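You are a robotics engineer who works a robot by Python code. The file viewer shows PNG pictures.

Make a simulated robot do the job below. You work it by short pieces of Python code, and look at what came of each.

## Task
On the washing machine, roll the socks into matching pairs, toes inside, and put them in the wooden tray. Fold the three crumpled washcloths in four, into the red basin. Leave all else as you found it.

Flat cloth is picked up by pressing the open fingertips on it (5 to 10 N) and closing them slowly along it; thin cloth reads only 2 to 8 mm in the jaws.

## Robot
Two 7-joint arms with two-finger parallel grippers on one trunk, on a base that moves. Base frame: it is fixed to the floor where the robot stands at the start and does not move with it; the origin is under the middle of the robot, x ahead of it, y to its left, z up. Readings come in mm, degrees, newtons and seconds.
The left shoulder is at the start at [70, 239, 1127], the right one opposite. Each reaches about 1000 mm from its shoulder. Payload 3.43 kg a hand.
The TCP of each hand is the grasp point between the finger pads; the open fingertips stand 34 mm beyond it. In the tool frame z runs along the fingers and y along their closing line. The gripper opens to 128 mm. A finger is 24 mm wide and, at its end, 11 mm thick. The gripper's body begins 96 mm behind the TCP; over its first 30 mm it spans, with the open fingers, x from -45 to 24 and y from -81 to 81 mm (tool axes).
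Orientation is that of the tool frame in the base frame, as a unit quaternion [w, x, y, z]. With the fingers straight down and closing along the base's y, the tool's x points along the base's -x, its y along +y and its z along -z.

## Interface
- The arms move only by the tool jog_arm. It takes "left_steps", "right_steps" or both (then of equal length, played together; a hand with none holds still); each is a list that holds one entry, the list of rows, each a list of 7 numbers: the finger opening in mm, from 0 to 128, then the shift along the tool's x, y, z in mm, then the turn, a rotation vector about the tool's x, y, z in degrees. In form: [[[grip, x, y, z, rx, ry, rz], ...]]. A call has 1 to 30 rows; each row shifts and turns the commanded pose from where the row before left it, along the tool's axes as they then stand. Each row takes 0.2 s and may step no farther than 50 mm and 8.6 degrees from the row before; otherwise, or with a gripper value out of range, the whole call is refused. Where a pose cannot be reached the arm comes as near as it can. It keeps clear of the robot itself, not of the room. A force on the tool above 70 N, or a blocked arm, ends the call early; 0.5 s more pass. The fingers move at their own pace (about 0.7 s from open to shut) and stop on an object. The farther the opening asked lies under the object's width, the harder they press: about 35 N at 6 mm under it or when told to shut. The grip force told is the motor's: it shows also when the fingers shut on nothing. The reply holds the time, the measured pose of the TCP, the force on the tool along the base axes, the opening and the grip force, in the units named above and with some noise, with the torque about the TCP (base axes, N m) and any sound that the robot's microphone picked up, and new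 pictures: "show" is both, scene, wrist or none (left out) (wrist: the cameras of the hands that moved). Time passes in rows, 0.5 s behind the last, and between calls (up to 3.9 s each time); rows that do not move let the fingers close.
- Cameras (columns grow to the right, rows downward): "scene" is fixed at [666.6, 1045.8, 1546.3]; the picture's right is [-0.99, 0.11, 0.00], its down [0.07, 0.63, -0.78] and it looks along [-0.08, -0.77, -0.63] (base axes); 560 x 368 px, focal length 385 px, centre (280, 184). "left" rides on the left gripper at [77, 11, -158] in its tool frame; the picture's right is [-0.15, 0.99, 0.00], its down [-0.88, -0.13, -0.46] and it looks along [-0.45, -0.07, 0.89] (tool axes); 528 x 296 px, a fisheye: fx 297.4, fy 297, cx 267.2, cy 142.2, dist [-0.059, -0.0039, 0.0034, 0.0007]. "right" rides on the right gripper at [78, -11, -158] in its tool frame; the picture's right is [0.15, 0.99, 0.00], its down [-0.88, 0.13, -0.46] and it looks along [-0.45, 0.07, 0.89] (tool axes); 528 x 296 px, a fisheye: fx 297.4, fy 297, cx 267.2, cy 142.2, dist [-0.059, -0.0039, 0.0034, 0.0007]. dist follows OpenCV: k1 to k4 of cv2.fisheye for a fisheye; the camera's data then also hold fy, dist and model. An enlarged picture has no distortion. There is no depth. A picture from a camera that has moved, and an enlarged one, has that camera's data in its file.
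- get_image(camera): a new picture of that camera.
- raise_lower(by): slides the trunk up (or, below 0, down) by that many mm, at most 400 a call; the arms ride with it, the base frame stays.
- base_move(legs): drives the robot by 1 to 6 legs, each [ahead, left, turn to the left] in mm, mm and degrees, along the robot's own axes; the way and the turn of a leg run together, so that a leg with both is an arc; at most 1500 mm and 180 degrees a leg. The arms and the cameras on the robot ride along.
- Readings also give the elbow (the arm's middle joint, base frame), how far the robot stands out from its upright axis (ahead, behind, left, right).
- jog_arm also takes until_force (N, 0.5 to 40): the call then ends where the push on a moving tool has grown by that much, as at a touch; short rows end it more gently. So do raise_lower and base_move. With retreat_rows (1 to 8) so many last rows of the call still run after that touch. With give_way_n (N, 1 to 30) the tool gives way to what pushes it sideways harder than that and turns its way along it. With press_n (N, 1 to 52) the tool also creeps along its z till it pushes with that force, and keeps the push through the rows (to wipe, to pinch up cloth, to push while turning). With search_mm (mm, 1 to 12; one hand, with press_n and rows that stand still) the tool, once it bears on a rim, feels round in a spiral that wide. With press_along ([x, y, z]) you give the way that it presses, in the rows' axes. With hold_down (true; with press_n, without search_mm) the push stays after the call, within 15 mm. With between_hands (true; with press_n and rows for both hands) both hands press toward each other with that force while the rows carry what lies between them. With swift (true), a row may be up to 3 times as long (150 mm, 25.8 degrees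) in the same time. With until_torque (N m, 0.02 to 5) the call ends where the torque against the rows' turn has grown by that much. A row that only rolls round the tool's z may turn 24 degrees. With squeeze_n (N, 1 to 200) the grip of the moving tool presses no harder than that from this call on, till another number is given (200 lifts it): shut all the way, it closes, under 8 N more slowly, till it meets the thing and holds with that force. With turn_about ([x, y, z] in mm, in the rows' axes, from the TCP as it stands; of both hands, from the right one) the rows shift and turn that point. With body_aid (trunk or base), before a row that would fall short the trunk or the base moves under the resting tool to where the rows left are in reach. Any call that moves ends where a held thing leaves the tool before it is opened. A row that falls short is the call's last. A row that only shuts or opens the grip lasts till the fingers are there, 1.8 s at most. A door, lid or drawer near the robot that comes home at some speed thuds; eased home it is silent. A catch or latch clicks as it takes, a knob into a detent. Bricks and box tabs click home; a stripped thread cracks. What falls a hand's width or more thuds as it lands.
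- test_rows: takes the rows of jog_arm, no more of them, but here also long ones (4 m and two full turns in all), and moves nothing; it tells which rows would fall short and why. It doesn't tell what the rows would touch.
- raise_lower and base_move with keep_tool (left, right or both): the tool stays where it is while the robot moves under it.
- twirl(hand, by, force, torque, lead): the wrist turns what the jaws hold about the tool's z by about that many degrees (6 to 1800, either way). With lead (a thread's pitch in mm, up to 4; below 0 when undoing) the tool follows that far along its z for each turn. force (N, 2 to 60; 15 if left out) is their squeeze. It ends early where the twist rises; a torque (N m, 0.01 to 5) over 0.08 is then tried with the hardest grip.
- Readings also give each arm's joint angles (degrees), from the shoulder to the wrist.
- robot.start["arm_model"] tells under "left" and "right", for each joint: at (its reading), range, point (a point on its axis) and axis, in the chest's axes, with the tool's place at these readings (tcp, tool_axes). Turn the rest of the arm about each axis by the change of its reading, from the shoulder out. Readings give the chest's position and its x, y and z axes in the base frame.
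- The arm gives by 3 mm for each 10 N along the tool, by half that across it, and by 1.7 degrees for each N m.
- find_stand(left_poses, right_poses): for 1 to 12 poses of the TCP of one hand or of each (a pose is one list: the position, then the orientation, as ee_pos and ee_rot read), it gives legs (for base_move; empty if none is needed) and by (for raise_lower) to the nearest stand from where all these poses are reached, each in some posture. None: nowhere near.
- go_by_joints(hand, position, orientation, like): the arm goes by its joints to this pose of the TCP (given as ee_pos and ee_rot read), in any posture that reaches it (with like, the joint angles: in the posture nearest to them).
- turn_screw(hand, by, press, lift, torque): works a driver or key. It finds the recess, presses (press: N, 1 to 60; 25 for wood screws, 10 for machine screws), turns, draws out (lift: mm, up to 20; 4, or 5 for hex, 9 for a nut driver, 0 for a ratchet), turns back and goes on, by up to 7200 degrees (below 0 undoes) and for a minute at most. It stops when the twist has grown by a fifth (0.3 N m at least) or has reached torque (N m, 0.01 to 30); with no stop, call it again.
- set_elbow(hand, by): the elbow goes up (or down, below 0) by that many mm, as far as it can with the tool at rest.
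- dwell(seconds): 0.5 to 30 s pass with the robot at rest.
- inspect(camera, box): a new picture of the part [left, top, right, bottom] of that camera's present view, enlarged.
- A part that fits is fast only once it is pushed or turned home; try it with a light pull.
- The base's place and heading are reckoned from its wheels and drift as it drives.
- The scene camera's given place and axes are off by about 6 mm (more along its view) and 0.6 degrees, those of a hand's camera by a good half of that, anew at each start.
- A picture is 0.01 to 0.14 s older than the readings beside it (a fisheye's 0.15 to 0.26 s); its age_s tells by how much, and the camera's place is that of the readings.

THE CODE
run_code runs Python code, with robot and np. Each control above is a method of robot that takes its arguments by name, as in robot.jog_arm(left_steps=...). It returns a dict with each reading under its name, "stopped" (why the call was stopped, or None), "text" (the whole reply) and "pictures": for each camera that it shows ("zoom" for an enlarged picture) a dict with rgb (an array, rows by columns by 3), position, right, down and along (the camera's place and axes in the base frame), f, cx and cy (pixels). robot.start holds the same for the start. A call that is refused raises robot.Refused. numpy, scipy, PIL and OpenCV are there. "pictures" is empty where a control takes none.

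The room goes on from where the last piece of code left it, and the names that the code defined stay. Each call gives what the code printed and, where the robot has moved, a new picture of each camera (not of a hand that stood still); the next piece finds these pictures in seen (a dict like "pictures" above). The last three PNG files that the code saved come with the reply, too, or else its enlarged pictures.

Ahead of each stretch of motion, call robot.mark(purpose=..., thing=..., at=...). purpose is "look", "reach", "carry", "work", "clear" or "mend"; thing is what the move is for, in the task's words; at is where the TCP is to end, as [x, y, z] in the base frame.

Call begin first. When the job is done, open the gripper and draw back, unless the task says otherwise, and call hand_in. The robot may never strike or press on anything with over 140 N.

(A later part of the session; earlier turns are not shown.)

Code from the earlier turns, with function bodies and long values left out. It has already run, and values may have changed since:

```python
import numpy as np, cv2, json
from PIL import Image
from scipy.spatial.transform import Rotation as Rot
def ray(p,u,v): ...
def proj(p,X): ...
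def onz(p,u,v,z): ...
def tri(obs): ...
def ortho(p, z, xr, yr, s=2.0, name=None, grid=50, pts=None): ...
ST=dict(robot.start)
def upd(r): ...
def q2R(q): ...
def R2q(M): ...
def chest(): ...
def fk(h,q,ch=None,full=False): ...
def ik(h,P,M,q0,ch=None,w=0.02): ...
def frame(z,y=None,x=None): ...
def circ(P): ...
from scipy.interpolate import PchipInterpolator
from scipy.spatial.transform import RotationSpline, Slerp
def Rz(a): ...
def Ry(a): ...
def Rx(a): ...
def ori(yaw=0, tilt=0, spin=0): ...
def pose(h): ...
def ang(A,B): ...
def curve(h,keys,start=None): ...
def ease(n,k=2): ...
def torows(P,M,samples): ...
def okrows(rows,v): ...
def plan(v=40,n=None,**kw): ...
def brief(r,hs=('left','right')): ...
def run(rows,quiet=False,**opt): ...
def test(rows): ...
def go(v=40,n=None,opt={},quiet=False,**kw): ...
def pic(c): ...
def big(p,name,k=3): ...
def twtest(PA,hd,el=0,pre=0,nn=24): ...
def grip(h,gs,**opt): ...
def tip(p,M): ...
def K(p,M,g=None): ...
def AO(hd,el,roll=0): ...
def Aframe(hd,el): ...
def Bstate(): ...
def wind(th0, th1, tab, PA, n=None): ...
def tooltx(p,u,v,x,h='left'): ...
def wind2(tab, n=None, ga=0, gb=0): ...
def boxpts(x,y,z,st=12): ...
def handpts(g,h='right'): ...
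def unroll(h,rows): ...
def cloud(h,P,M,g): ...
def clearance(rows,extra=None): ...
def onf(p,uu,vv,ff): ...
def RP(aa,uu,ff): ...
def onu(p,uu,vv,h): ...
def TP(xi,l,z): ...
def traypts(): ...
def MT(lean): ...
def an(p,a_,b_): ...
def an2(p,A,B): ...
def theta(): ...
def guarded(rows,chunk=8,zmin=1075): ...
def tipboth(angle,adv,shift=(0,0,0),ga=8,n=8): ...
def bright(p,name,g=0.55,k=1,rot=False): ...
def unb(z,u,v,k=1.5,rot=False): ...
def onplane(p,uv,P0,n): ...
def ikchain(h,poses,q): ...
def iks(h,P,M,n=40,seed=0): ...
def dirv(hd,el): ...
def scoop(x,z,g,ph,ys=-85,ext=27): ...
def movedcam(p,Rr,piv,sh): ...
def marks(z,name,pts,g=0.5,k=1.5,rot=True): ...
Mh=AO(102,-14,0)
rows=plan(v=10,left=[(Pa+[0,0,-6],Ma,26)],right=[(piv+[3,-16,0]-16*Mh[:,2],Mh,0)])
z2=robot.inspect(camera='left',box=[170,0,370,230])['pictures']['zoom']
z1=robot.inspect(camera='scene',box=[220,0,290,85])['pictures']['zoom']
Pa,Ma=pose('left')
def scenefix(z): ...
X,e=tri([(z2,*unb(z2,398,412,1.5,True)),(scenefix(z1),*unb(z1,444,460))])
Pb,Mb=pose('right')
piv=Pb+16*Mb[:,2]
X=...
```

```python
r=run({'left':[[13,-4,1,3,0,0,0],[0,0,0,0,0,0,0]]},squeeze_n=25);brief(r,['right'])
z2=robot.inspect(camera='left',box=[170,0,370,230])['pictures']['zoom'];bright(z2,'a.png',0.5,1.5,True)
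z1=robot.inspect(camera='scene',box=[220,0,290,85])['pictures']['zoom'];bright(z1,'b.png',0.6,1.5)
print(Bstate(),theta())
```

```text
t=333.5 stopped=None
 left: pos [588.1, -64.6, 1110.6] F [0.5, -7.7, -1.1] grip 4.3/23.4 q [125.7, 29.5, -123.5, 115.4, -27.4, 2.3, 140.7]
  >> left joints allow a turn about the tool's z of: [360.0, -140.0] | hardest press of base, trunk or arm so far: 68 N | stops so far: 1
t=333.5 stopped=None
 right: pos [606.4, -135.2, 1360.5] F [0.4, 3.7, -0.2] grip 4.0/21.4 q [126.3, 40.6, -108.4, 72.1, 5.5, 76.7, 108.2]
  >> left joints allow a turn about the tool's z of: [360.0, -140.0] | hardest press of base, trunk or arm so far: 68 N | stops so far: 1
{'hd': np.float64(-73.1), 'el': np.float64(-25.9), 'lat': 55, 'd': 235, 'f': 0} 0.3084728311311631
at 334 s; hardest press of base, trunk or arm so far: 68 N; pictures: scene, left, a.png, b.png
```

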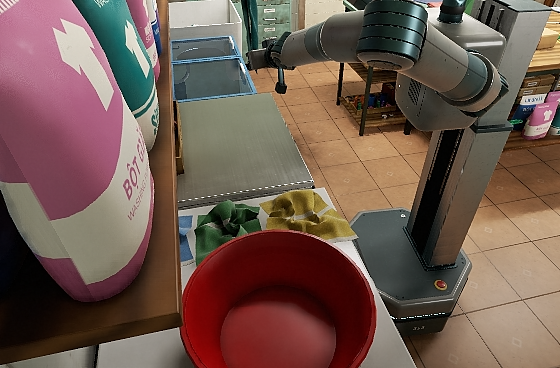

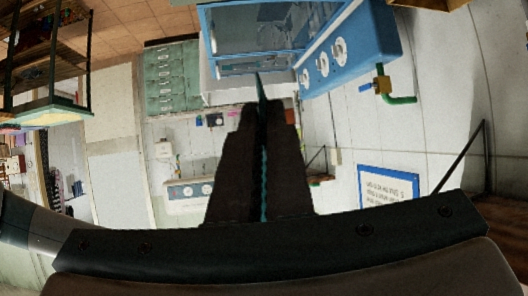

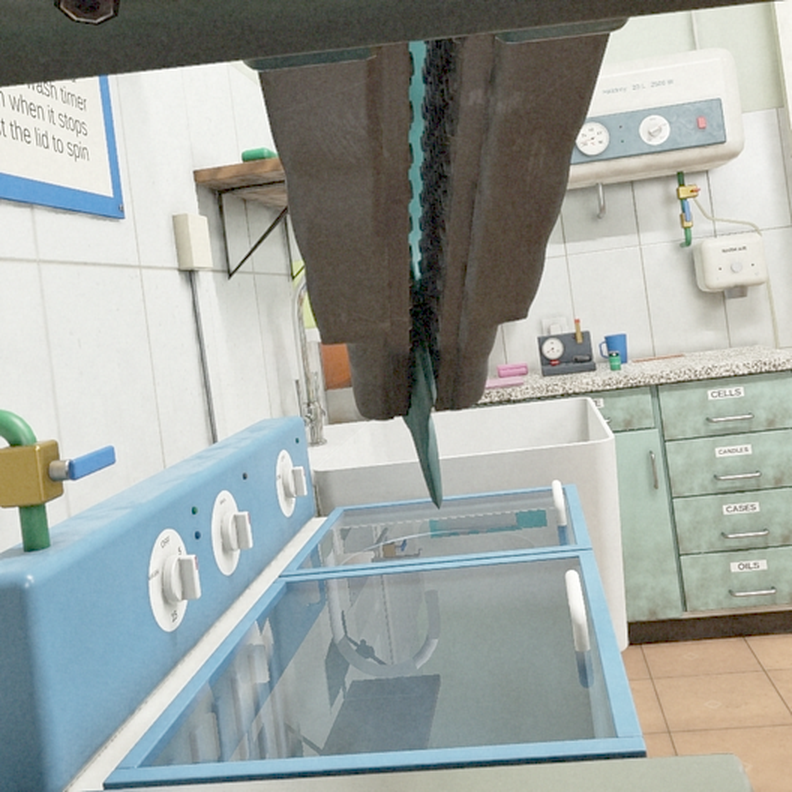

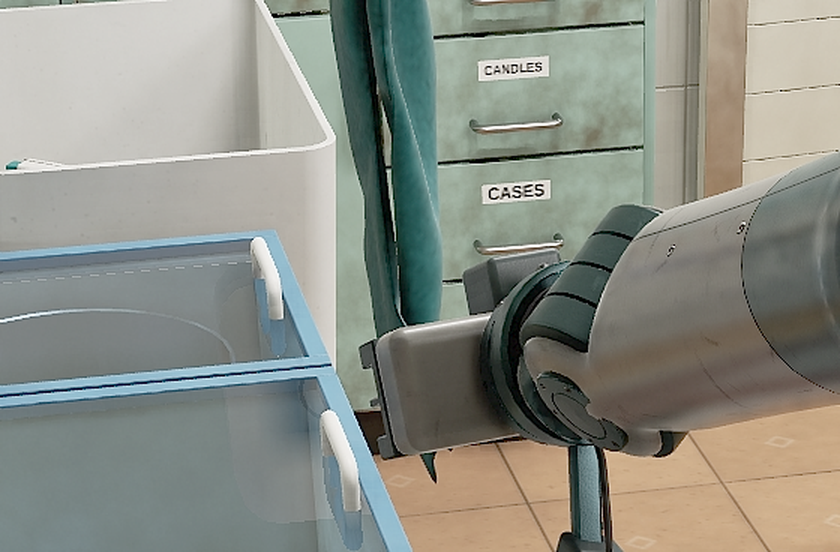

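```python
def Wstate():
    Pa,Ma=pose('left');Pb,Mb=pose('right');tb=Pb+34*Mb[:,2]
    a=Ma[:,2];hd=np.degrees(np.arctan2(a[1],a[0]));el=np.degrees(np.arcsin(a[2]));a,u,f=Aframe(hd,el)
    b=Mb[:,2];hb=np.degrees(np.arctan2(b[1],b[0]));eb=np.degrees(np.arcsin(b[2]))
    D=AO(hb,eb).T@Mb;rb=-np.degrees(np.arctan2(D[1,0],D[0,0]))
    th=theta();th=th+360*np.round((THN-th)/360)
    return [float(x) for x in (*Pa,th,hd,el,(tb-Pa)@a,(tb-Pa)@u,(tb-Pa)@f,hb,eb,rb)]
def wind3(tab,n=4,v=24):
    # rows: w, Ax,Ay,Az, theta,hd,el, a,u,f (right fingertip), hdB,elB,rollB
    tab=np.array(tab,float);F=PchipInterpolator(tab[:,0],tab[:,1:])
    while True:
        sa=[];sb=[]
        for w in ease(n,2):
            x,y,z,th,hd,el,aa,uu,ff,hb,eb,rb=F(tab[0,0]+w*(tab[-1,0]-tab[0,0]));PA=np.array([x,y,z])
            a,u,f=Aframe(hd,el);Mb=AO(hb,eb,rb)
            sa.append((PA,AO(hd,el,th),0));sb.append((tip(PA+aa*a+uu*u+ff*f,Mb),Mb,0))
        rows={'left':torows(*pose('left'),sa),'right':torows(*pose('right'),sb)}
        if all(okrows(x,v) for x in rows.values()): return rows
        n+=1
THN=0;w0=Wstate();print(np.round(w0))
tab=[[0,*w0],[90,594,-60,1092,-90,-73,-20,-46,243,-8,102,-12,0]]
rows=wind3(tab);print(len(rows['left']));t=test(rows)
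if 'every row' in t['text']:
    robot.mark(purpose='work',thing='roll the teal socks',at=[594,-60,1092])
    r=run(rows);THN=-90;print(ST['left_elbow'],np.round(Wstate()))
    Pb,Mb=pose('right');w=Wstate();a,u,f=Aframe(w[4],w[5]);dv=-0.17*a+0.985*u
    r=run({'right':[[0,*map(float,Mb.T@dv*3.0),0,0,0]]*12},until_force=3);print(np.round(Wstate()))
    bright(pic('left'),'a.png',0.6,2)
    z1=robot.inspect(camera='scene',box=[215,0,295,90])['pictures']['zoom'];bright(z1,'b.png',0.6,1.5)
```

```text
[ 588.  -65. 1111.    0.  -73.  -26.  -70.  235.   -0.  102.  -14.    0.]
13
every row is in reach
t=337.9 stopped=None
 left: pos [595.1, -59.4, 1092.9] F [1.1, -8.0, 0.0] grip 4.3/23.7 q [121.8, 30.9, -125.2, 116.2, -76.2, -6.1, 94.5]
 right: pos [604.6, -132.4, 1343.3] F [1.3, 2.9, -0.5] grip 4.0/21.0 q [124.5, 42.2, -107.8, 75.7, 5.9, 73.7, 106.2]
  >> left joints allow a turn about the tool's z of: [280.0, -240.0] | right joints allow a turn about the tool's z of: [80.0, -320.0] | hardest press of base, trunk or arm so far: 68 N | stops so far: 1
[404.0, 437.0, 1315.0] [ 595.  -59. 1093.  -90.  -73.  -20.  -46.  242.   -9.  102.  -12.    0.]
t=340.0 stopped=stopped in row 8 (right hand): the force on the tool changed by as much as was asked; the commanded pose now lies on the row's line, as far along as the tool got
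 right: pos [606.2, -134.3, 1359.1] F [0.8, 3.2, -2.3] grip 4.0/21.3 q [125.2, 41.4, -107.3, 73.4, 6.0, 75.3, 107.6]
  >> right joints allow a turn about the tool's z of: [80.0, -320.0] | hardest press of base, trunk or arm so far: 68 N | stops so far: 1 | stopped in row 8 (right hand): the force on the tool changed by as much as was asked; the commanded pose now lies on the row's line, as far along as the tool got
[ 596.  -59. 1094.  -90.  -73.  -20.  -49.  257.   -9.  102.  -12.    0.]
at 340 s; hardest press of base, trunk or arm so far: 68 N; pictures: scene, left, a.png, b.png
```

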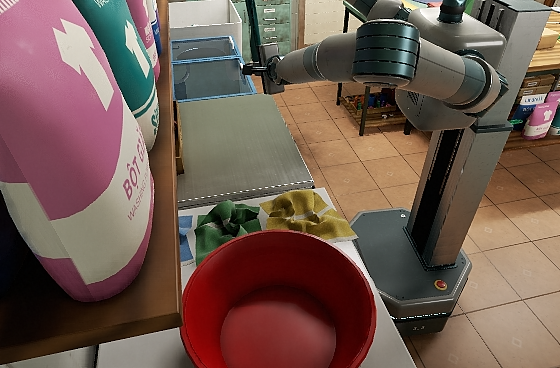

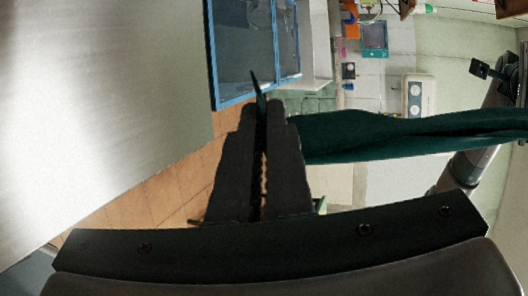

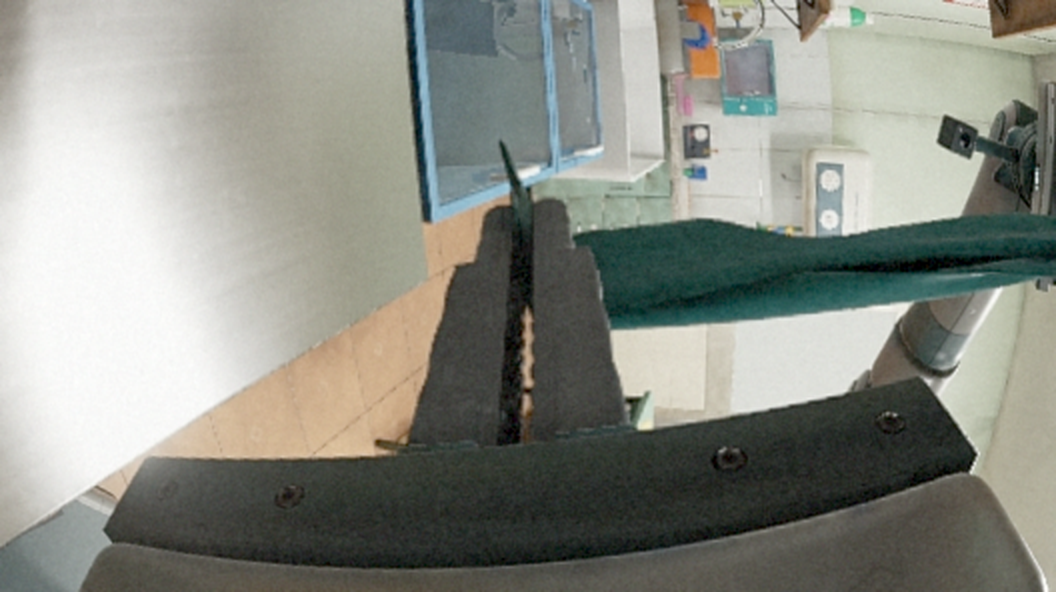

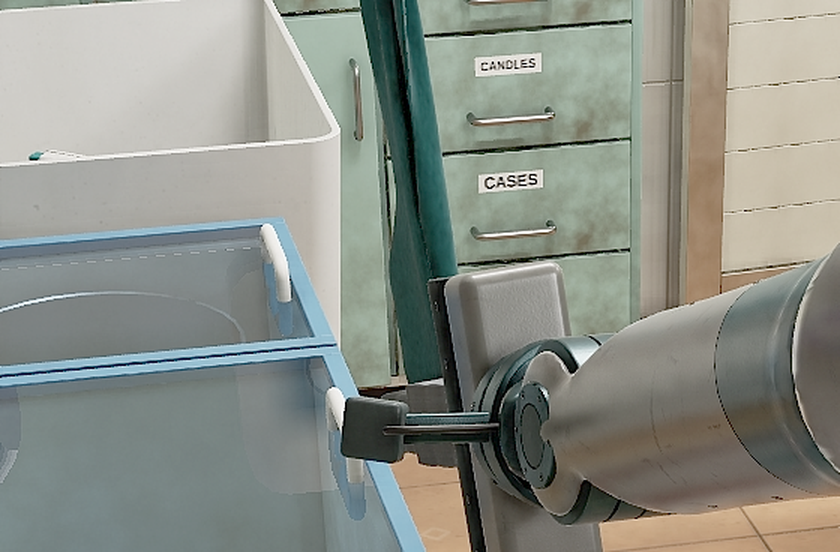

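```python
w0=Wstate()
tab=[[90,*w0],[180,600,-58,1108,-180,-73,-13,-30,227,-14,103,-9,0]]
rows=wind3(tab);print(len(rows['left']));t=test(rows)
if 'every row' in t['text']:
    robot.mark(purpose='work',thing='roll the teal socks',at=[600,-58,1108])
    r=run(rows);THN=-180;print(ST['left_elbow'],np.round(Wstate()))
    Fz=-ST['right_force'][2]
    if Fz<7 and ST['left_elbow'][2]>1150:
        w0=Wstate();du=np.clip((2.3-Fz)*1.5,-5,4)
        tab=[[180,*w0],[270,604,-56,1122,-270,-73,-7,-16,w0[7]-30+du,-14,104,-6,0]]
        rows=wind3(tab);t=test(rows)
        if 'every row' in t['text']:
            r=run(rows);THN=-270;print(ST['left_elbow'],np.round(Wstate()))
    bright(pic('left'),'a.png',0.6,2)
    z1=robot.inspect(camera='scene',box=[215,0,295,90])['pictures']['zoom'];bright(z1,'b.png',0.6,1.5)
```

```text
13
every row is in reach
t=347.7 stopped=None
 left: pos [598.9, -58.0, 1107.4] F [1.4, -8.6, 0.3] grip 4.0/22.5 q [122.9, 30.5, -129.2, 116.7, -76.0, -16.7, 3.9]
 right: pos [600.7, -115.6, 1341.4] F [1.3, 3.7, -0.7] grip 4.0/20.8 q [122.6, 42.3, -106.0, 78.3, 7.9, 70.4, 105.2]
  >> left joints allow a turn about the tool's z of: [180.0, -340.0] | right joints allow a turn about the tool's z of: [90.0, -320.0] | hardest press of base, trunk or arm so far: 68 N | stops so far: 1
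[402.0, 435.0, 1320.0] [ 599.  -58. 1107. -180.  -73.  -13.  -30.  228.  -13.  103.   -9.    0.]
every row is in reach
t=351.0 stopped=None
 left: pos [604.5, -56.6, 1121.5] F [1.3, -9.1, 0.6] grip 4.0/22.1 q [117.7, 33.5, -123.7, 116.0, -77.5, -17.9, -88.3]
 right: pos [601.6, -100.6, 1325.8] F [1.2, 2.2, -0.8] grip 4.0/20.9 q [119.1, 41.9, -104.3, 79.9, 10.1, 68.7, 102.2]
  >> left joints allow a turn about the tool's z of: [90.0, -360.0] | right joints allow a turn about the tool's z of: [90.0, -320.0] | hardest press of base, trunk or arm so far: 68 N | stops so far: 1
[408.0, 453.0, 1287.0] [ 604.  -57. 1122. -270.  -73.   -7.  -17.  200.  -14.  104.   -6.   -0.]
at 351 s; hardest press of base, trunk or arm so far: 68 N; pictures: scene, right, left, a.png, b.png
```

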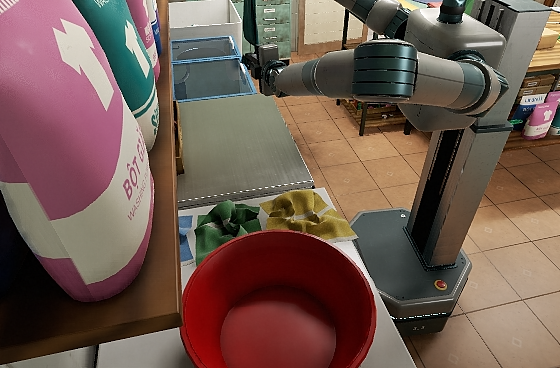

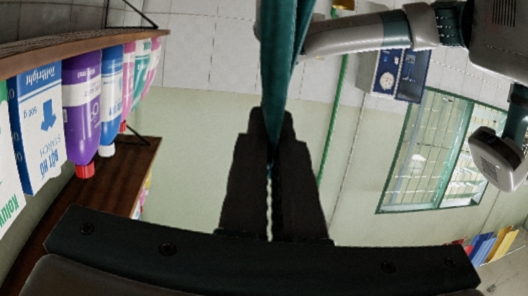

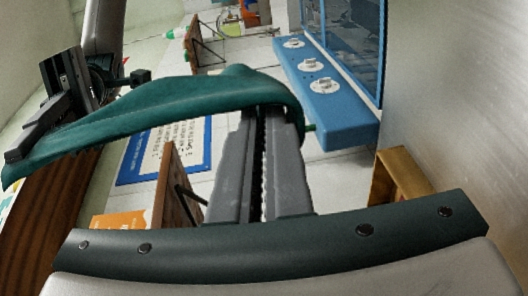

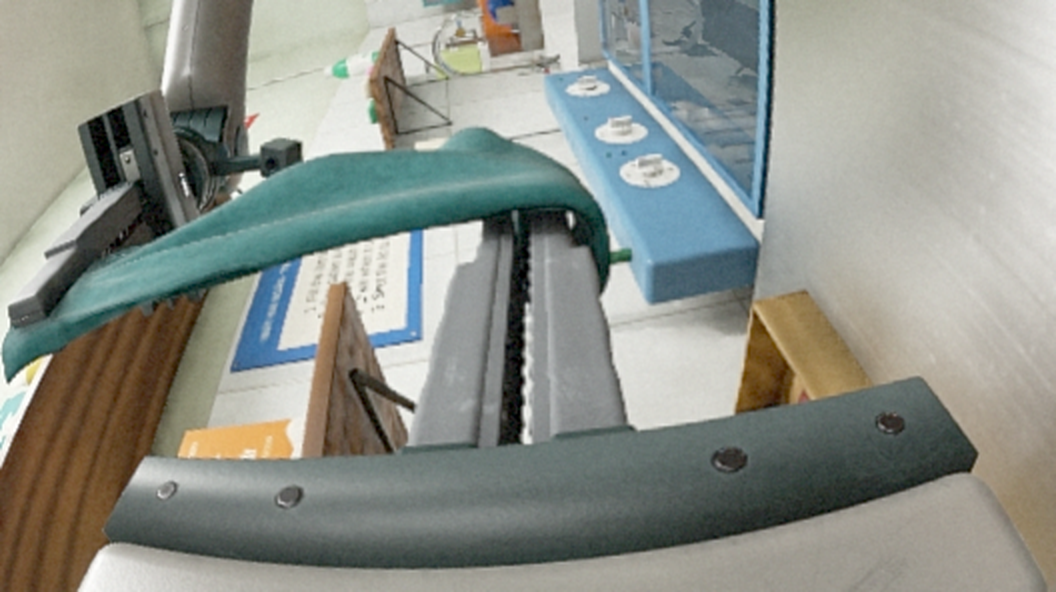

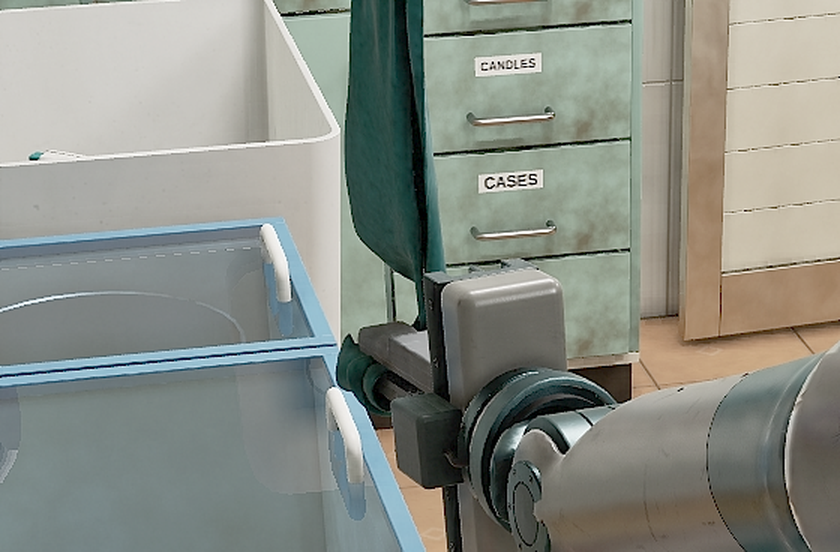

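```python
z2=robot.inspect(camera='left',box=[180,40,340,190])['pictures']['zoom']
Pa,Ma=pose('left');marks(z2,'a.png',[(str(zz),Pa+Ma@np.array([12,10,zz])) for zz in(-40,-20,0,20,34)]+[('b'+str(zz),Pa+Ma@np.array([-12,22,zz])) for zz in(-20,0,20,34)],rot=False)
z1=robot.inspect(camera='scene',box=[232,35,272,75])['pictures']['zoom'];bright(z1,'b.png',0.5,1.8)
z4=robot.inspect(camera='left',box=[0,60,170,210])['pictures']['zoom'];bright(z4,'c.png',0.6,1.3)
```

```text
at 351 s; hardest press of base, trunk or arm so far: 68 N; pictures: a.png, b.png, c.png
```

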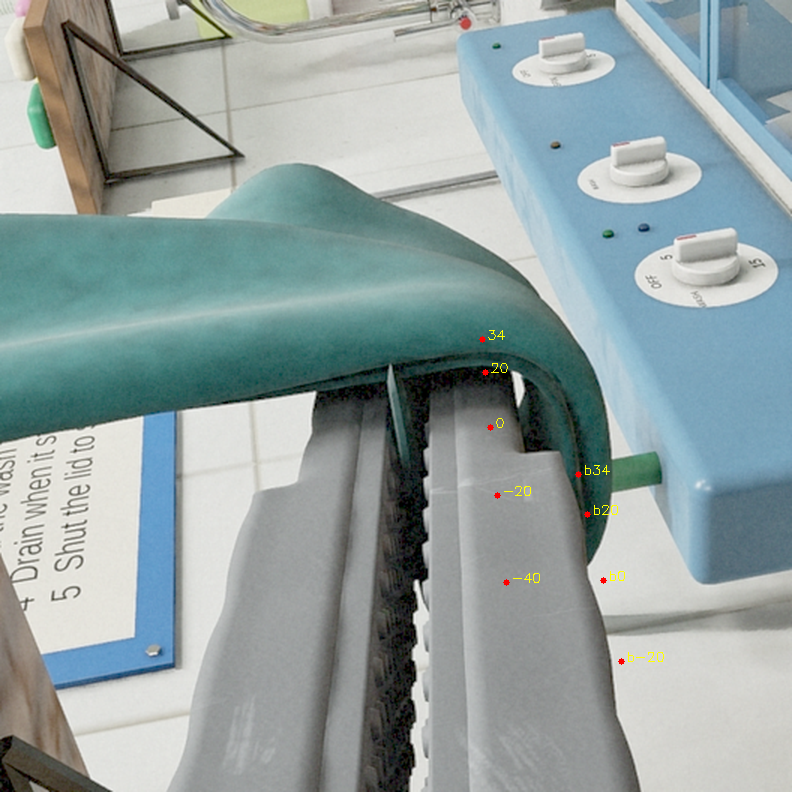

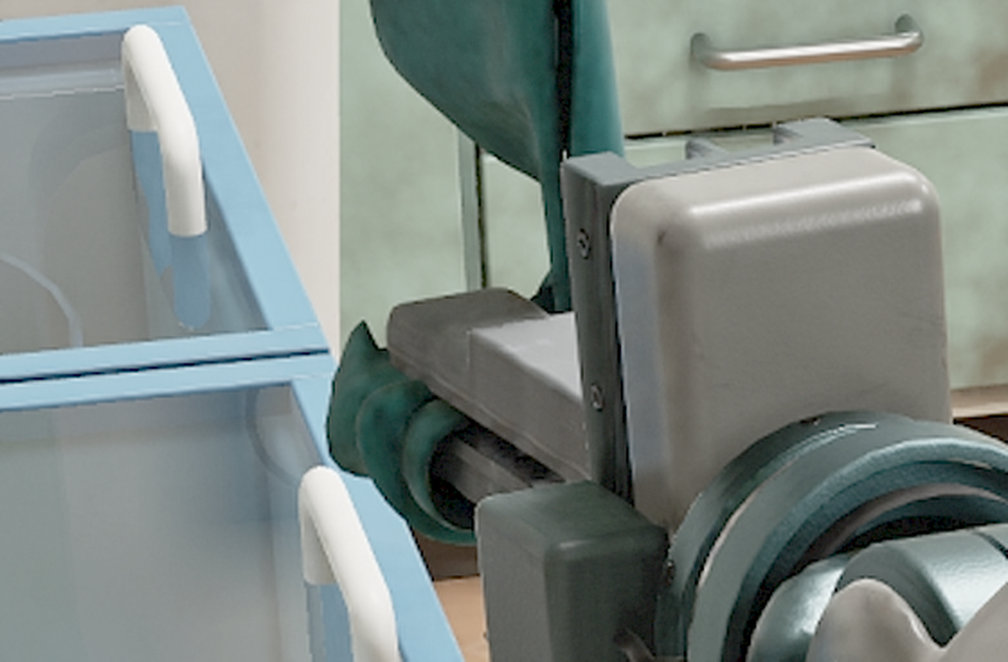

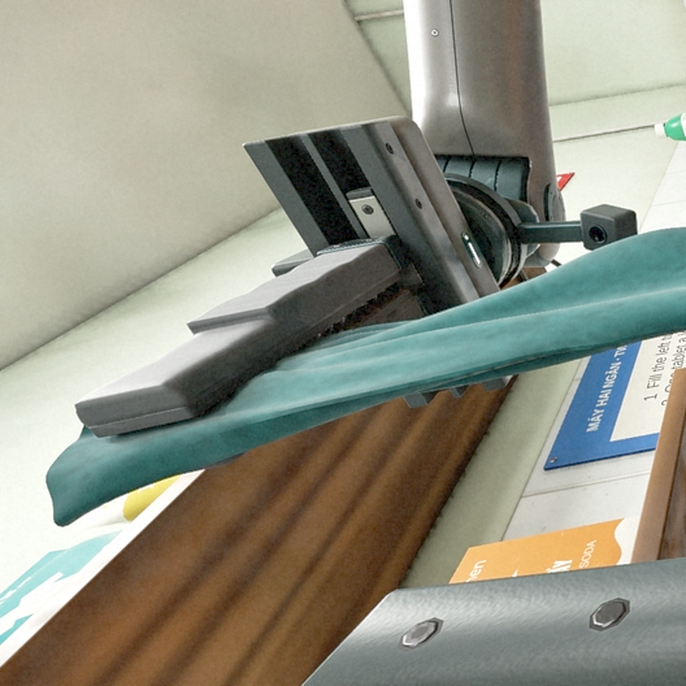

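```python
w0=Wstate()
tab=[[270,*w0],[360,604,-54,1135,-360,-73,-4,-3,171,-8,104,-5,0]]
rows=wind3(tab);print(len(rows['left']));t=test(rows)
if 'every row' in t['text']:
    robot.mark(purpose='work',thing='roll the teal socks',at=[604,-54,1135])
    r=run(rows);THN=-360;print(ST['left_elbow'],np.round(Wstate()))
    z2=robot.inspect(camera='left',box=[170,40,370,230])['pictures']['zoom']
    Pa,Ma=pose('left');marks(z2,'a.png',[(str(zz),Pa+Ma@np.array([12,10,zz])) for zz in(-40,-20,0,20,34)],rot=True)
    z1=robot.inspect(camera='scene',box=[222,0,282,70])['pictures']['zoom'];bright(z1,'b.png',0.5,1.8)
```

```text
13
every row is in reach
t=354.2 stopped=None
 left: pos [603.5, -54.3, 1135.6] F [1.1, -9.3, 0.9] grip 3.6/21.4 q [125.8, 28.4, -135.5, 116.3, -77.9, -31.0, -173.2]
 right: pos [607.4, -97.7, 1309.6] F [1.1, 3.6, -1.1] grip 4.0/20.4 q [117.2, 41.8, -104.1, 80.4, 10.0, 68.0, 100.4]
  >> left joints allow a turn about the tool's z of: [0.0, -360.0] | right joints allow a turn about the tool's z of: [90.0, -320.0] | hardest press of base, trunk or arm so far: 68 N | stops so far: 1
[398.0, 423.0, 1339.0] [ 604.  -54. 1136. -360.  -73.   -4.   -4.  171.   -7.  104.   -5.   -0.]
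at 354 s; hardest press of base, trunk or arm so far: 68 N; pictures: scene, right, left, a.png, b.png
```

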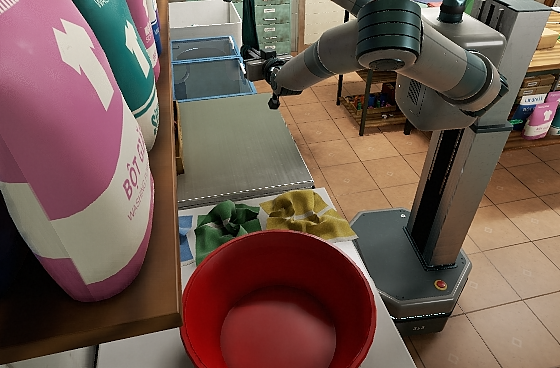

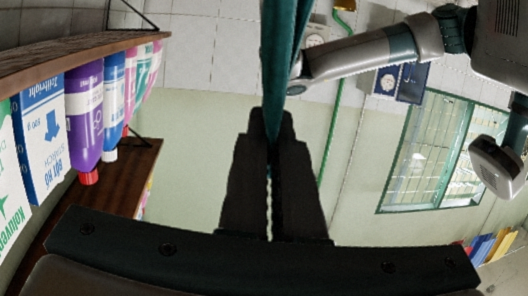

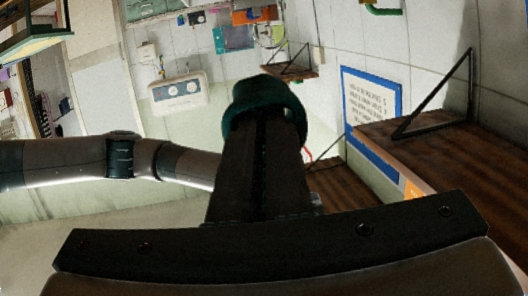

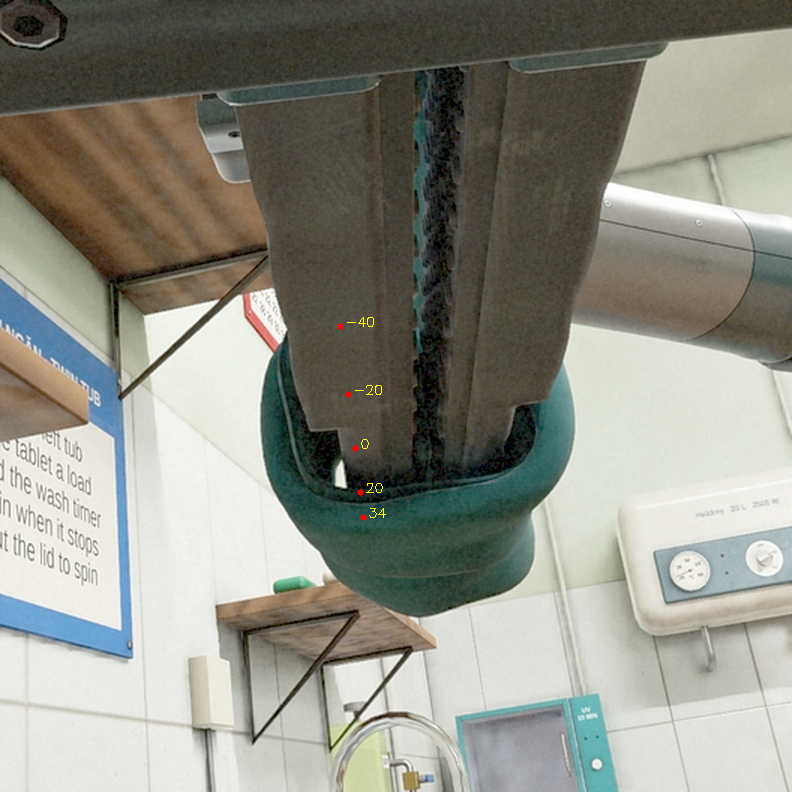

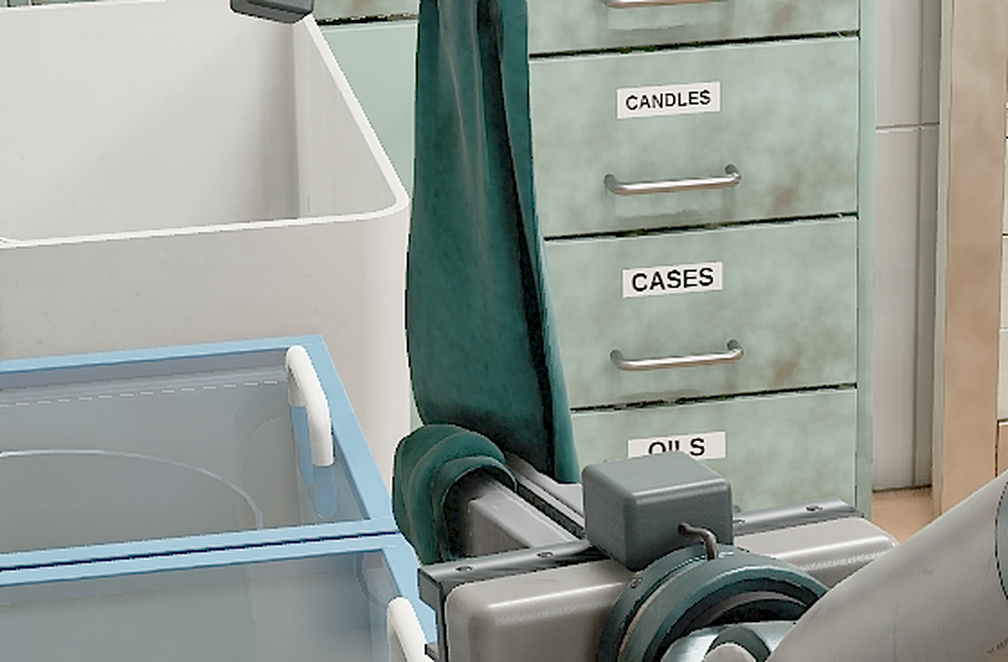

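```python
w0=Wstate();q0=ST['left_joint angles']
for hd in(-58,-66,-73,-80,-88):
  for el in(-4,):
    out=[]
    for th in(-380,-400,-420,-440):
        P=np.array([604,-54,1135.]);Mx=AO(hd,el,th);best=None
        for q5 in(-78,-120,-160):
            for q3 in(-135,-110,-90):
                qq=np.array(q0,float);qq[4]=q5;qq[2]=q3;qq[6]=-165
                q,e=ik('left',P,Mx,qq,w=0.003)
                if e<1.0 and q[6]<0 and q[4]<0:
                    ez=fk('left',q,full=True)[2][3][2]
                    if best is None or ez>best[0]: best=(round(ez),q.round())
        out.append((th,best))
    print(hd,el);[print('    ',o) for o in out]
for hd in(-62,-73,-84):
    tab=[[0,*w0],[1,604,-54,1135,-420,hd,-4,5,146,0,104,-5,0]]
    print(hd);test({'left':wind3(tab)['left']})
```

```text
-58 -4
     (-380, (1131, array([  90.,   38.,  -86.,  125., -164.,   30., -124.])))
     (-400, (1131, array([  90.,   38.,  -86.,  125., -164.,   30., -144.])))
     (-420, (1131, array([  90.,   38.,  -86.,  125., -164.,   30., -164.])))
     (-440, None)
-66 -4
     (-380, (1143, array([  92.,   40.,  -89.,  120., -158.,   16., -130.])))
     (-400, (1154, array([  94.,   40.,  -92.,  120., -164.,   15., -142.])))
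     (-420, (1154, array([  94.,   40.,  -92.,  120., -164.,   15., -162.])))
     (-440, None)
-73 -4
     (-380, (1164, array([  96.,   40.,  -94.,  115., -144.,    3., -142.])))
     (-400, (1167, array([  96.,   40.,  -95.,  115., -153.,    3., -153.])))
     (-420, (1169, array([  97.,   40.,  -96.,  115., -161.,    2., -164.])))
     (-440, None)
-80 -4
     (-380, (1302, array([ 120.,   31., -129.,  110., -104.,  -28., -172.])))
     (-400, (1222, array([ 107.,   37., -110.,  110., -130.,  -14., -172.])))
     (-420, (1194, array([ 101.,   38., -102.,  110., -152.,  -10., -172.])))
     (-440, None)
-88 -4
     (-380, (1349, array([ 126.,   22., -144.,  104., -109.,  -47., -163.])))
     (-400, (1285, array([ 117.,   31., -126.,  104., -126.,  -34., -172.])))
     (-420, (1220, array([ 106.,   36., -110.,  104., -151.,  -25., -172.])))
     (-440, None)
-62
left hand would fall short: row 2, 3, 4, 5, 6, 7, 8, 9 (row 2: joint 3, 7 at its end (1 is at the shoulder); short by 1.0 mm and 4.0 degrees; another posture of the arm reaches the last pose; with body_aid the robot looks for a place from which the rows are in reach)
-73
left hand would fall short: row 3, 4, 5, 6, 7, 8, 9 (row 3: joint 3, 7 at its end (1 is at the shoulder); short by 0.0 mm and 7.0 degrees; another posture of the arm reaches the last pose; with body_aid the robot looks for a place from which the rows are in reach)
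-84
left hand would fall short: row 3, 4, 5, 6, 7 (row 3: joint 3, 7 at its end (1 is at the shoulder); short by 1.0 mm and 8.0 degrees; another posture of the arm reaches the last pose; with body_aid the robot looks for a place from which the rows are in reach)
at 354 s; hardest press of base, trunk or arm so far: 68 N; pictures: scene
```

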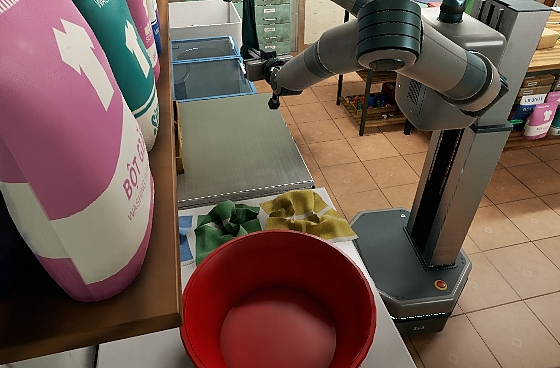

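```python
def orb(ph,L,r):
    p=np.radians(ph);return (r*np.sin(p)+(L+12)*np.cos(p), -r*np.cos(p)+(L+12)*np.sin(p))
w0=Wstate()
tab=[[0,*w0],[22,602,-54,1138,-360,-76.5,-4,3,*orb(22,151,20),102,-3,-12],[45,600,-54,1140,-360,-80,-4,8,*orb(45,142,21),100,-2,-27]]
rows=wind3(tab);print(len(rows['left']),clearance(rows));t=test(rows)
if 'every row' in t['text']:
    robot.mark(purpose='work',thing='roll the teal socks',at=[600,-54,1140])
    r=run(rows);print(ST['left_elbow'],np.round(Wstate()))
    r=upd(robot.set_elbow(hand='left',by=1192-ST['left_elbow'][2]));brief(r);print(ST['left_elbow'])
    w0=Wstate()
    tab=[[0,*w0],[1,600,-54,1140,-390,-80,-4,10,*orb(75,116,22),100,-1,-45],[2,600,-54,1140,-418,-80,-4,12,*orb(105,90,23),100,0,-60]]
    rows=wind3(tab);print(len(rows['left']),clearance(rows));t=test(rows)
```

```text
6 [(146, None, 1046), (142, None, 1047), (136, None, 1048), (129, None, 1049), (124, None, 1049), (122, None, 1050)]
every row is in reach
t=356.0 stopped=None
 left: pos [600.2, -53.0, 1139.3] F [2.5, -9.5, 0.5] grip 3.6/21.2 q [119.9, 32.5, -127.5, 112.1, -102.4, -26.0, -153.5]
 right: pos [701.4, -86.6, 1263.0] F [-1.0, 4.5, -1.1] grip 4.0/20.6 q [111.1, 33.1, -109.5, 63.7, 17.1, 72.3, 118.2]
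  >> left joints allow a turn about the tool's z of: [70.0, -330.0] | right joints allow a turn about the tool's z of: [70.0, -330.0] | hardest press of base, trunk or arm so far: 68 N | stops so far: 1
[405.0, 447.9, 1300.0] [ 6.000e+02 -5.300e+01  1.139e+03 -3.600e+02 -8.000e+01 -4.000e+00
  9.000e+00  1.240e+02  9.400e+01  1.000e+02 -1.000e+00 -2.700e+01]
t=357.9 stopped=None
 left: pos [599.3, -53.5, 1139.2] F [2.6, -9.5, 0.4] grip 3.6/21.4 q [101.9, 39.2, -101.7, 112.2, -150.2, -8.8, -113.7]
 right: pos [701.3, -86.5, 1263.3] F [-0.8, 2.9, -0.6] grip 4.0/21.7 q [111.1, 33.1, -109.5, 63.7, 17.1, 72.3, 118.2]
  >> hardest press of base, trunk or arm so far: 68 N | stops so far: 1
[416.0, 486.0, 1196.0]
10 [(118, None, 1048), (112, None, 1048), (104, None, 1050), (99, None, 1053), (95, None, 1058), (86, None, 1063), (79, None, 1070), (74, None, 1067), (72, None, 1058), (70, None, 1053)]
every row is in reach
at 358 s; hardest press of base, trunk or arm so far: 68 N; pictures: scene, right, left
```

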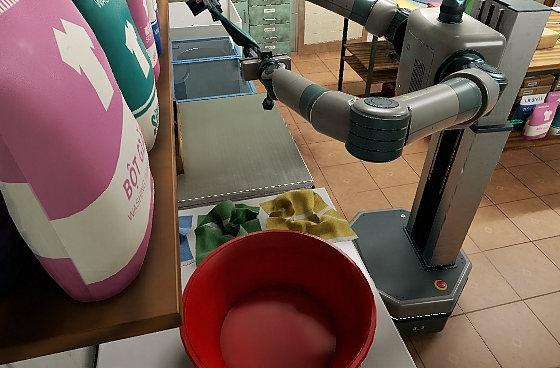

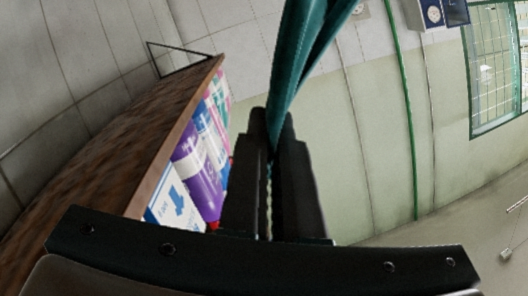

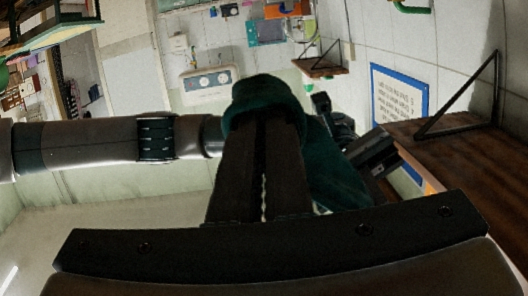

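```python
robot.mark(purpose='work',thing='roll the teal socks',at=[600,-54,1140])
r=run(rows);THN=-418;print(ST['left_elbow'],ST['right_elbow'],np.round(Wstate()).tolist())
z2=robot.inspect(camera='left',box=[170,20,400,230])['pictures']['zoom']
Pa,Ma=pose('left');marks(z2,'a.png',[(str(zz),Pa+Ma@np.array([12,10,zz])) for zz in(-40,-20,0,20,34)],rot=False)
z1=robot.inspect(camera='scene',box=[200,20,280,90])['pictures']['zoom'];bright(z1,'b.png',0.5,1.8)
bright(pic('right'),'c.png',0.6,2)
```

```text
t=360.5 stopped=None
 left: pos [600.5, -53.6, 1139.6] F [3.4, -8.9, -2.0] grip 3.6/20.9 q [100.4, 39.4, -99.3, 111.8, -164.5, -8.5, -158.0]
 right: pos [710.3, -81.4, 1135.6] F [-1.4, 3.0, 2.7] grip 4.0/21.4 q [103.5, 32.4, -117.0, 65.6, 22.9, 72.0, 136.9]
  >> left joints allow a turn about the tool's z of: [10.0, -360.0] | right joints allow a turn about the tool's z of: [50.0, -350.0] | hardest press of base, trunk or arm so far: 68 N | stops so far: 1
[417.0, 486.0, 1188.0] [440.0, -444.0, 1203.0] [600.0, -54.0, 1140.0, -418.0, -80.0, -4.0, 13.0, -3.0, 103.0, 100.0, -0.0, -60.0]
at 361 s; hardest press of base, trunk or arm so far: 68 N; pictures: scene, right, left, a.png, b.png, c.png
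```

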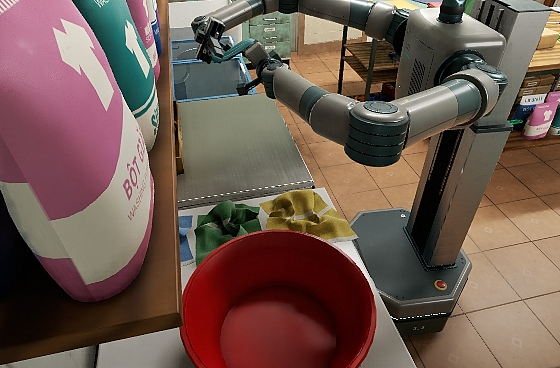

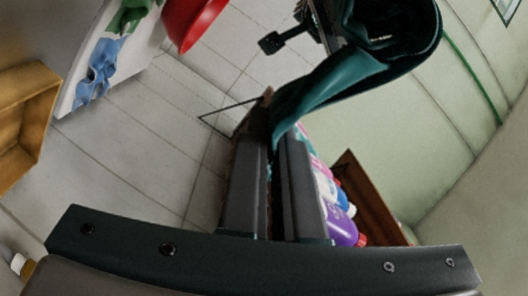

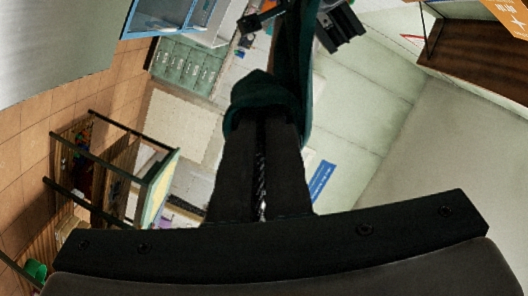

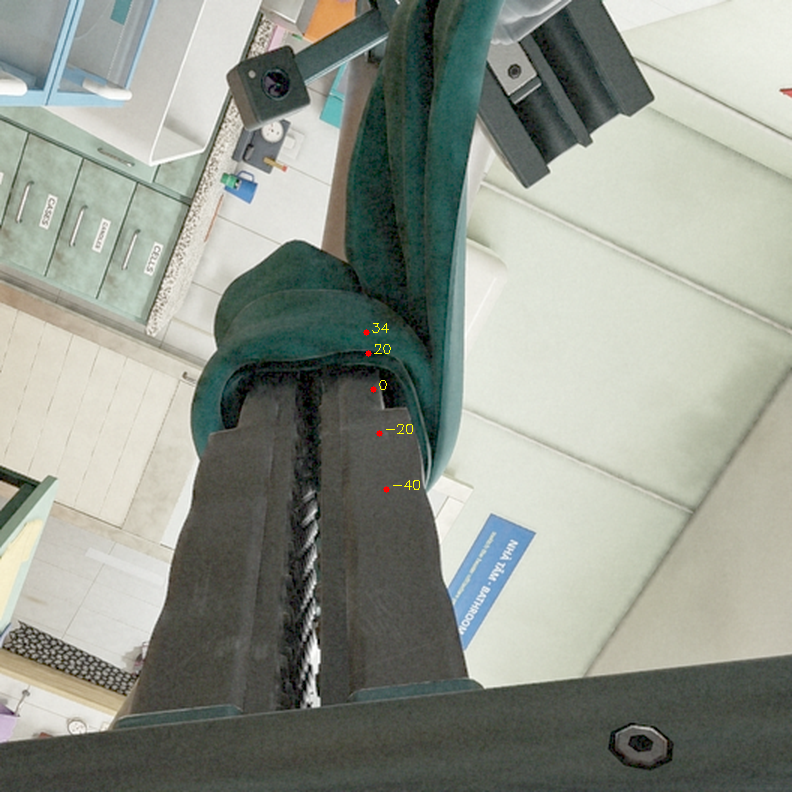

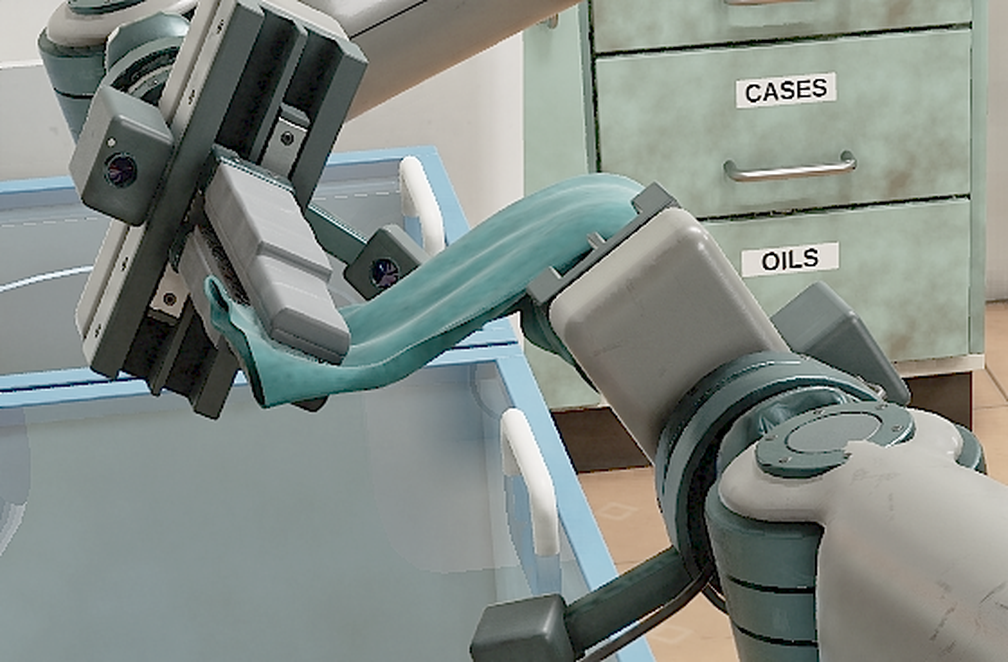

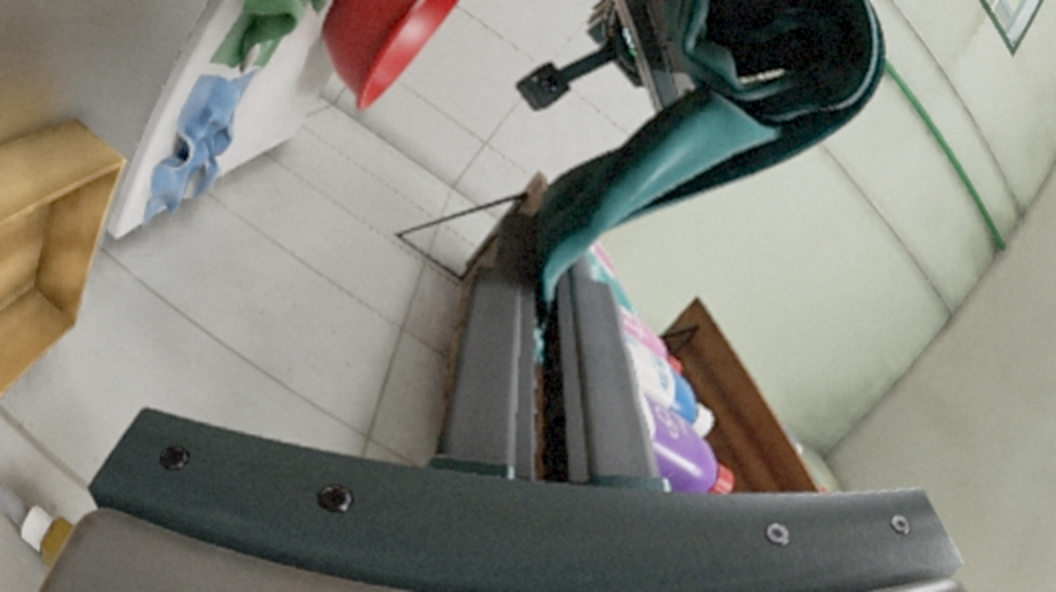

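```python
w0=Wstate();Pa,Ma=pose('left');a,u,f=Aframe(w0[4],w0[5])
tab=[[0,*w0],[1,*w0[:6],14,*orb(140,73,24),100,0,-84]]
rows=wind3(tab);rows.pop('left');t=test(rows)
robot.mark(purpose='work',thing='roll the teal socks',at=list(RP(48,*orb(140,73,24))))
r=run(rows)
r=run({'right':[[40,0,0,0,0,0,0]]},quiet=True)
MV=frame(-u,x=a);Pb,Mb=pose('right')
mid=Slerp([0,1],Rot.from_matrix([Mb,MV]))
keys=[(RP(54,-54,106),mid(0.03).as_matrix(),46),(RP(66,-15,122),mid(0.3).as_matrix(),60),(RP(66,60,80),mid(0.7).as_matrix(),84),(RP(54,80,6),MV,92)]
rows=plan(v=32,right=keys)
axis=np.array([Pa+t*a+s*u+ff*f for t in np.linspace(0,70,8) for s,ff in((0,0),(-30,25),(-60,25))])
print(len(rows['right']),clearance(rows,axis));t=test(rows)
if 'every row' in t['text']:
    robot.mark(purpose='reach',thing='teal roll',at=list(keys[-1][0]))
    r=run(rows);print(ST['right_elbow'])
    z3=robot.inspect(camera='right',box=[170,0,370,190])['pictures']['zoom']
    marks(z3,'a.png',[('%d,%d'%(aa,uu),RP(aa,uu,0)) for aa,uu in((0,20),(34,20),(60,20),(60,-20),(80,0))],g=0.6,rot=False)
    z1=robot.inspect(camera='scene',box=[215,30,280,100])['pictures']['zoom'];bright(z1,'b.png',0.5,1.6)
    bright(pic('left'),'c.png',0.5,2)
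```

```text
every row is in reach
t=362.6 stopped=None
 right: pos [679.8, -85.2, 1089.9] F [-1.0, 2.9, 6.1] grip 4.0/21.6 q [103.5, 35.5, -122.1, 74.7, 26.2, 68.1, 152.3]
  >> right joints allow a turn about the tool's z of: [30.0, -360.0] | hardest press of base, trunk or arm so far: 68 N | stops so far: 1
19 [(58, 46, 1004), (77, 63, 1001), (79, 66, 1012), (78, 67, 1028), (74, 67, 1048), (69, 66, 1063), (64, 65, 1065), (56, 64, 1065), (49, 63, 1065), (44, 61, 1065), (41, 56, 1065), (40, 53, 1065), (39, 50, 1065), (36, 48, 1065), (33, 46, 1065), (31, 47, 1065), (36, 52, 1065), (43, 58, 1065), (47, 61, 1065)]
every row is in reach
t=366.6 stopped=stopped in row 10 (right hand): the arm was blocked (hand on something outside); the commanded pose is now the measured one
 right: pos [733.6, -105.1, 1124.0] F [0.6, 1.2, 0.3] grip 73.3/0.1 q [103.1, 9.0, -125.9, 16.4, 4.2, 112.8, 143.3]
  >> right joints allow a turn about the tool's z of: [30.0, -320.0] | the right wrist leant on something, up to 59 N | hardest press of base, trunk or arm so far: 68 N | stops so far: 2 | stopped in row 10 (right hand): the arm was blocked (hand on something outside); the commanded pose is now the measured one
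[490.0, -281.0, 1208.0]
at 368 s; hardest press of base, trunk or arm so far: 68 N; pictures: scene, right, a.png, b.png, c.png
```

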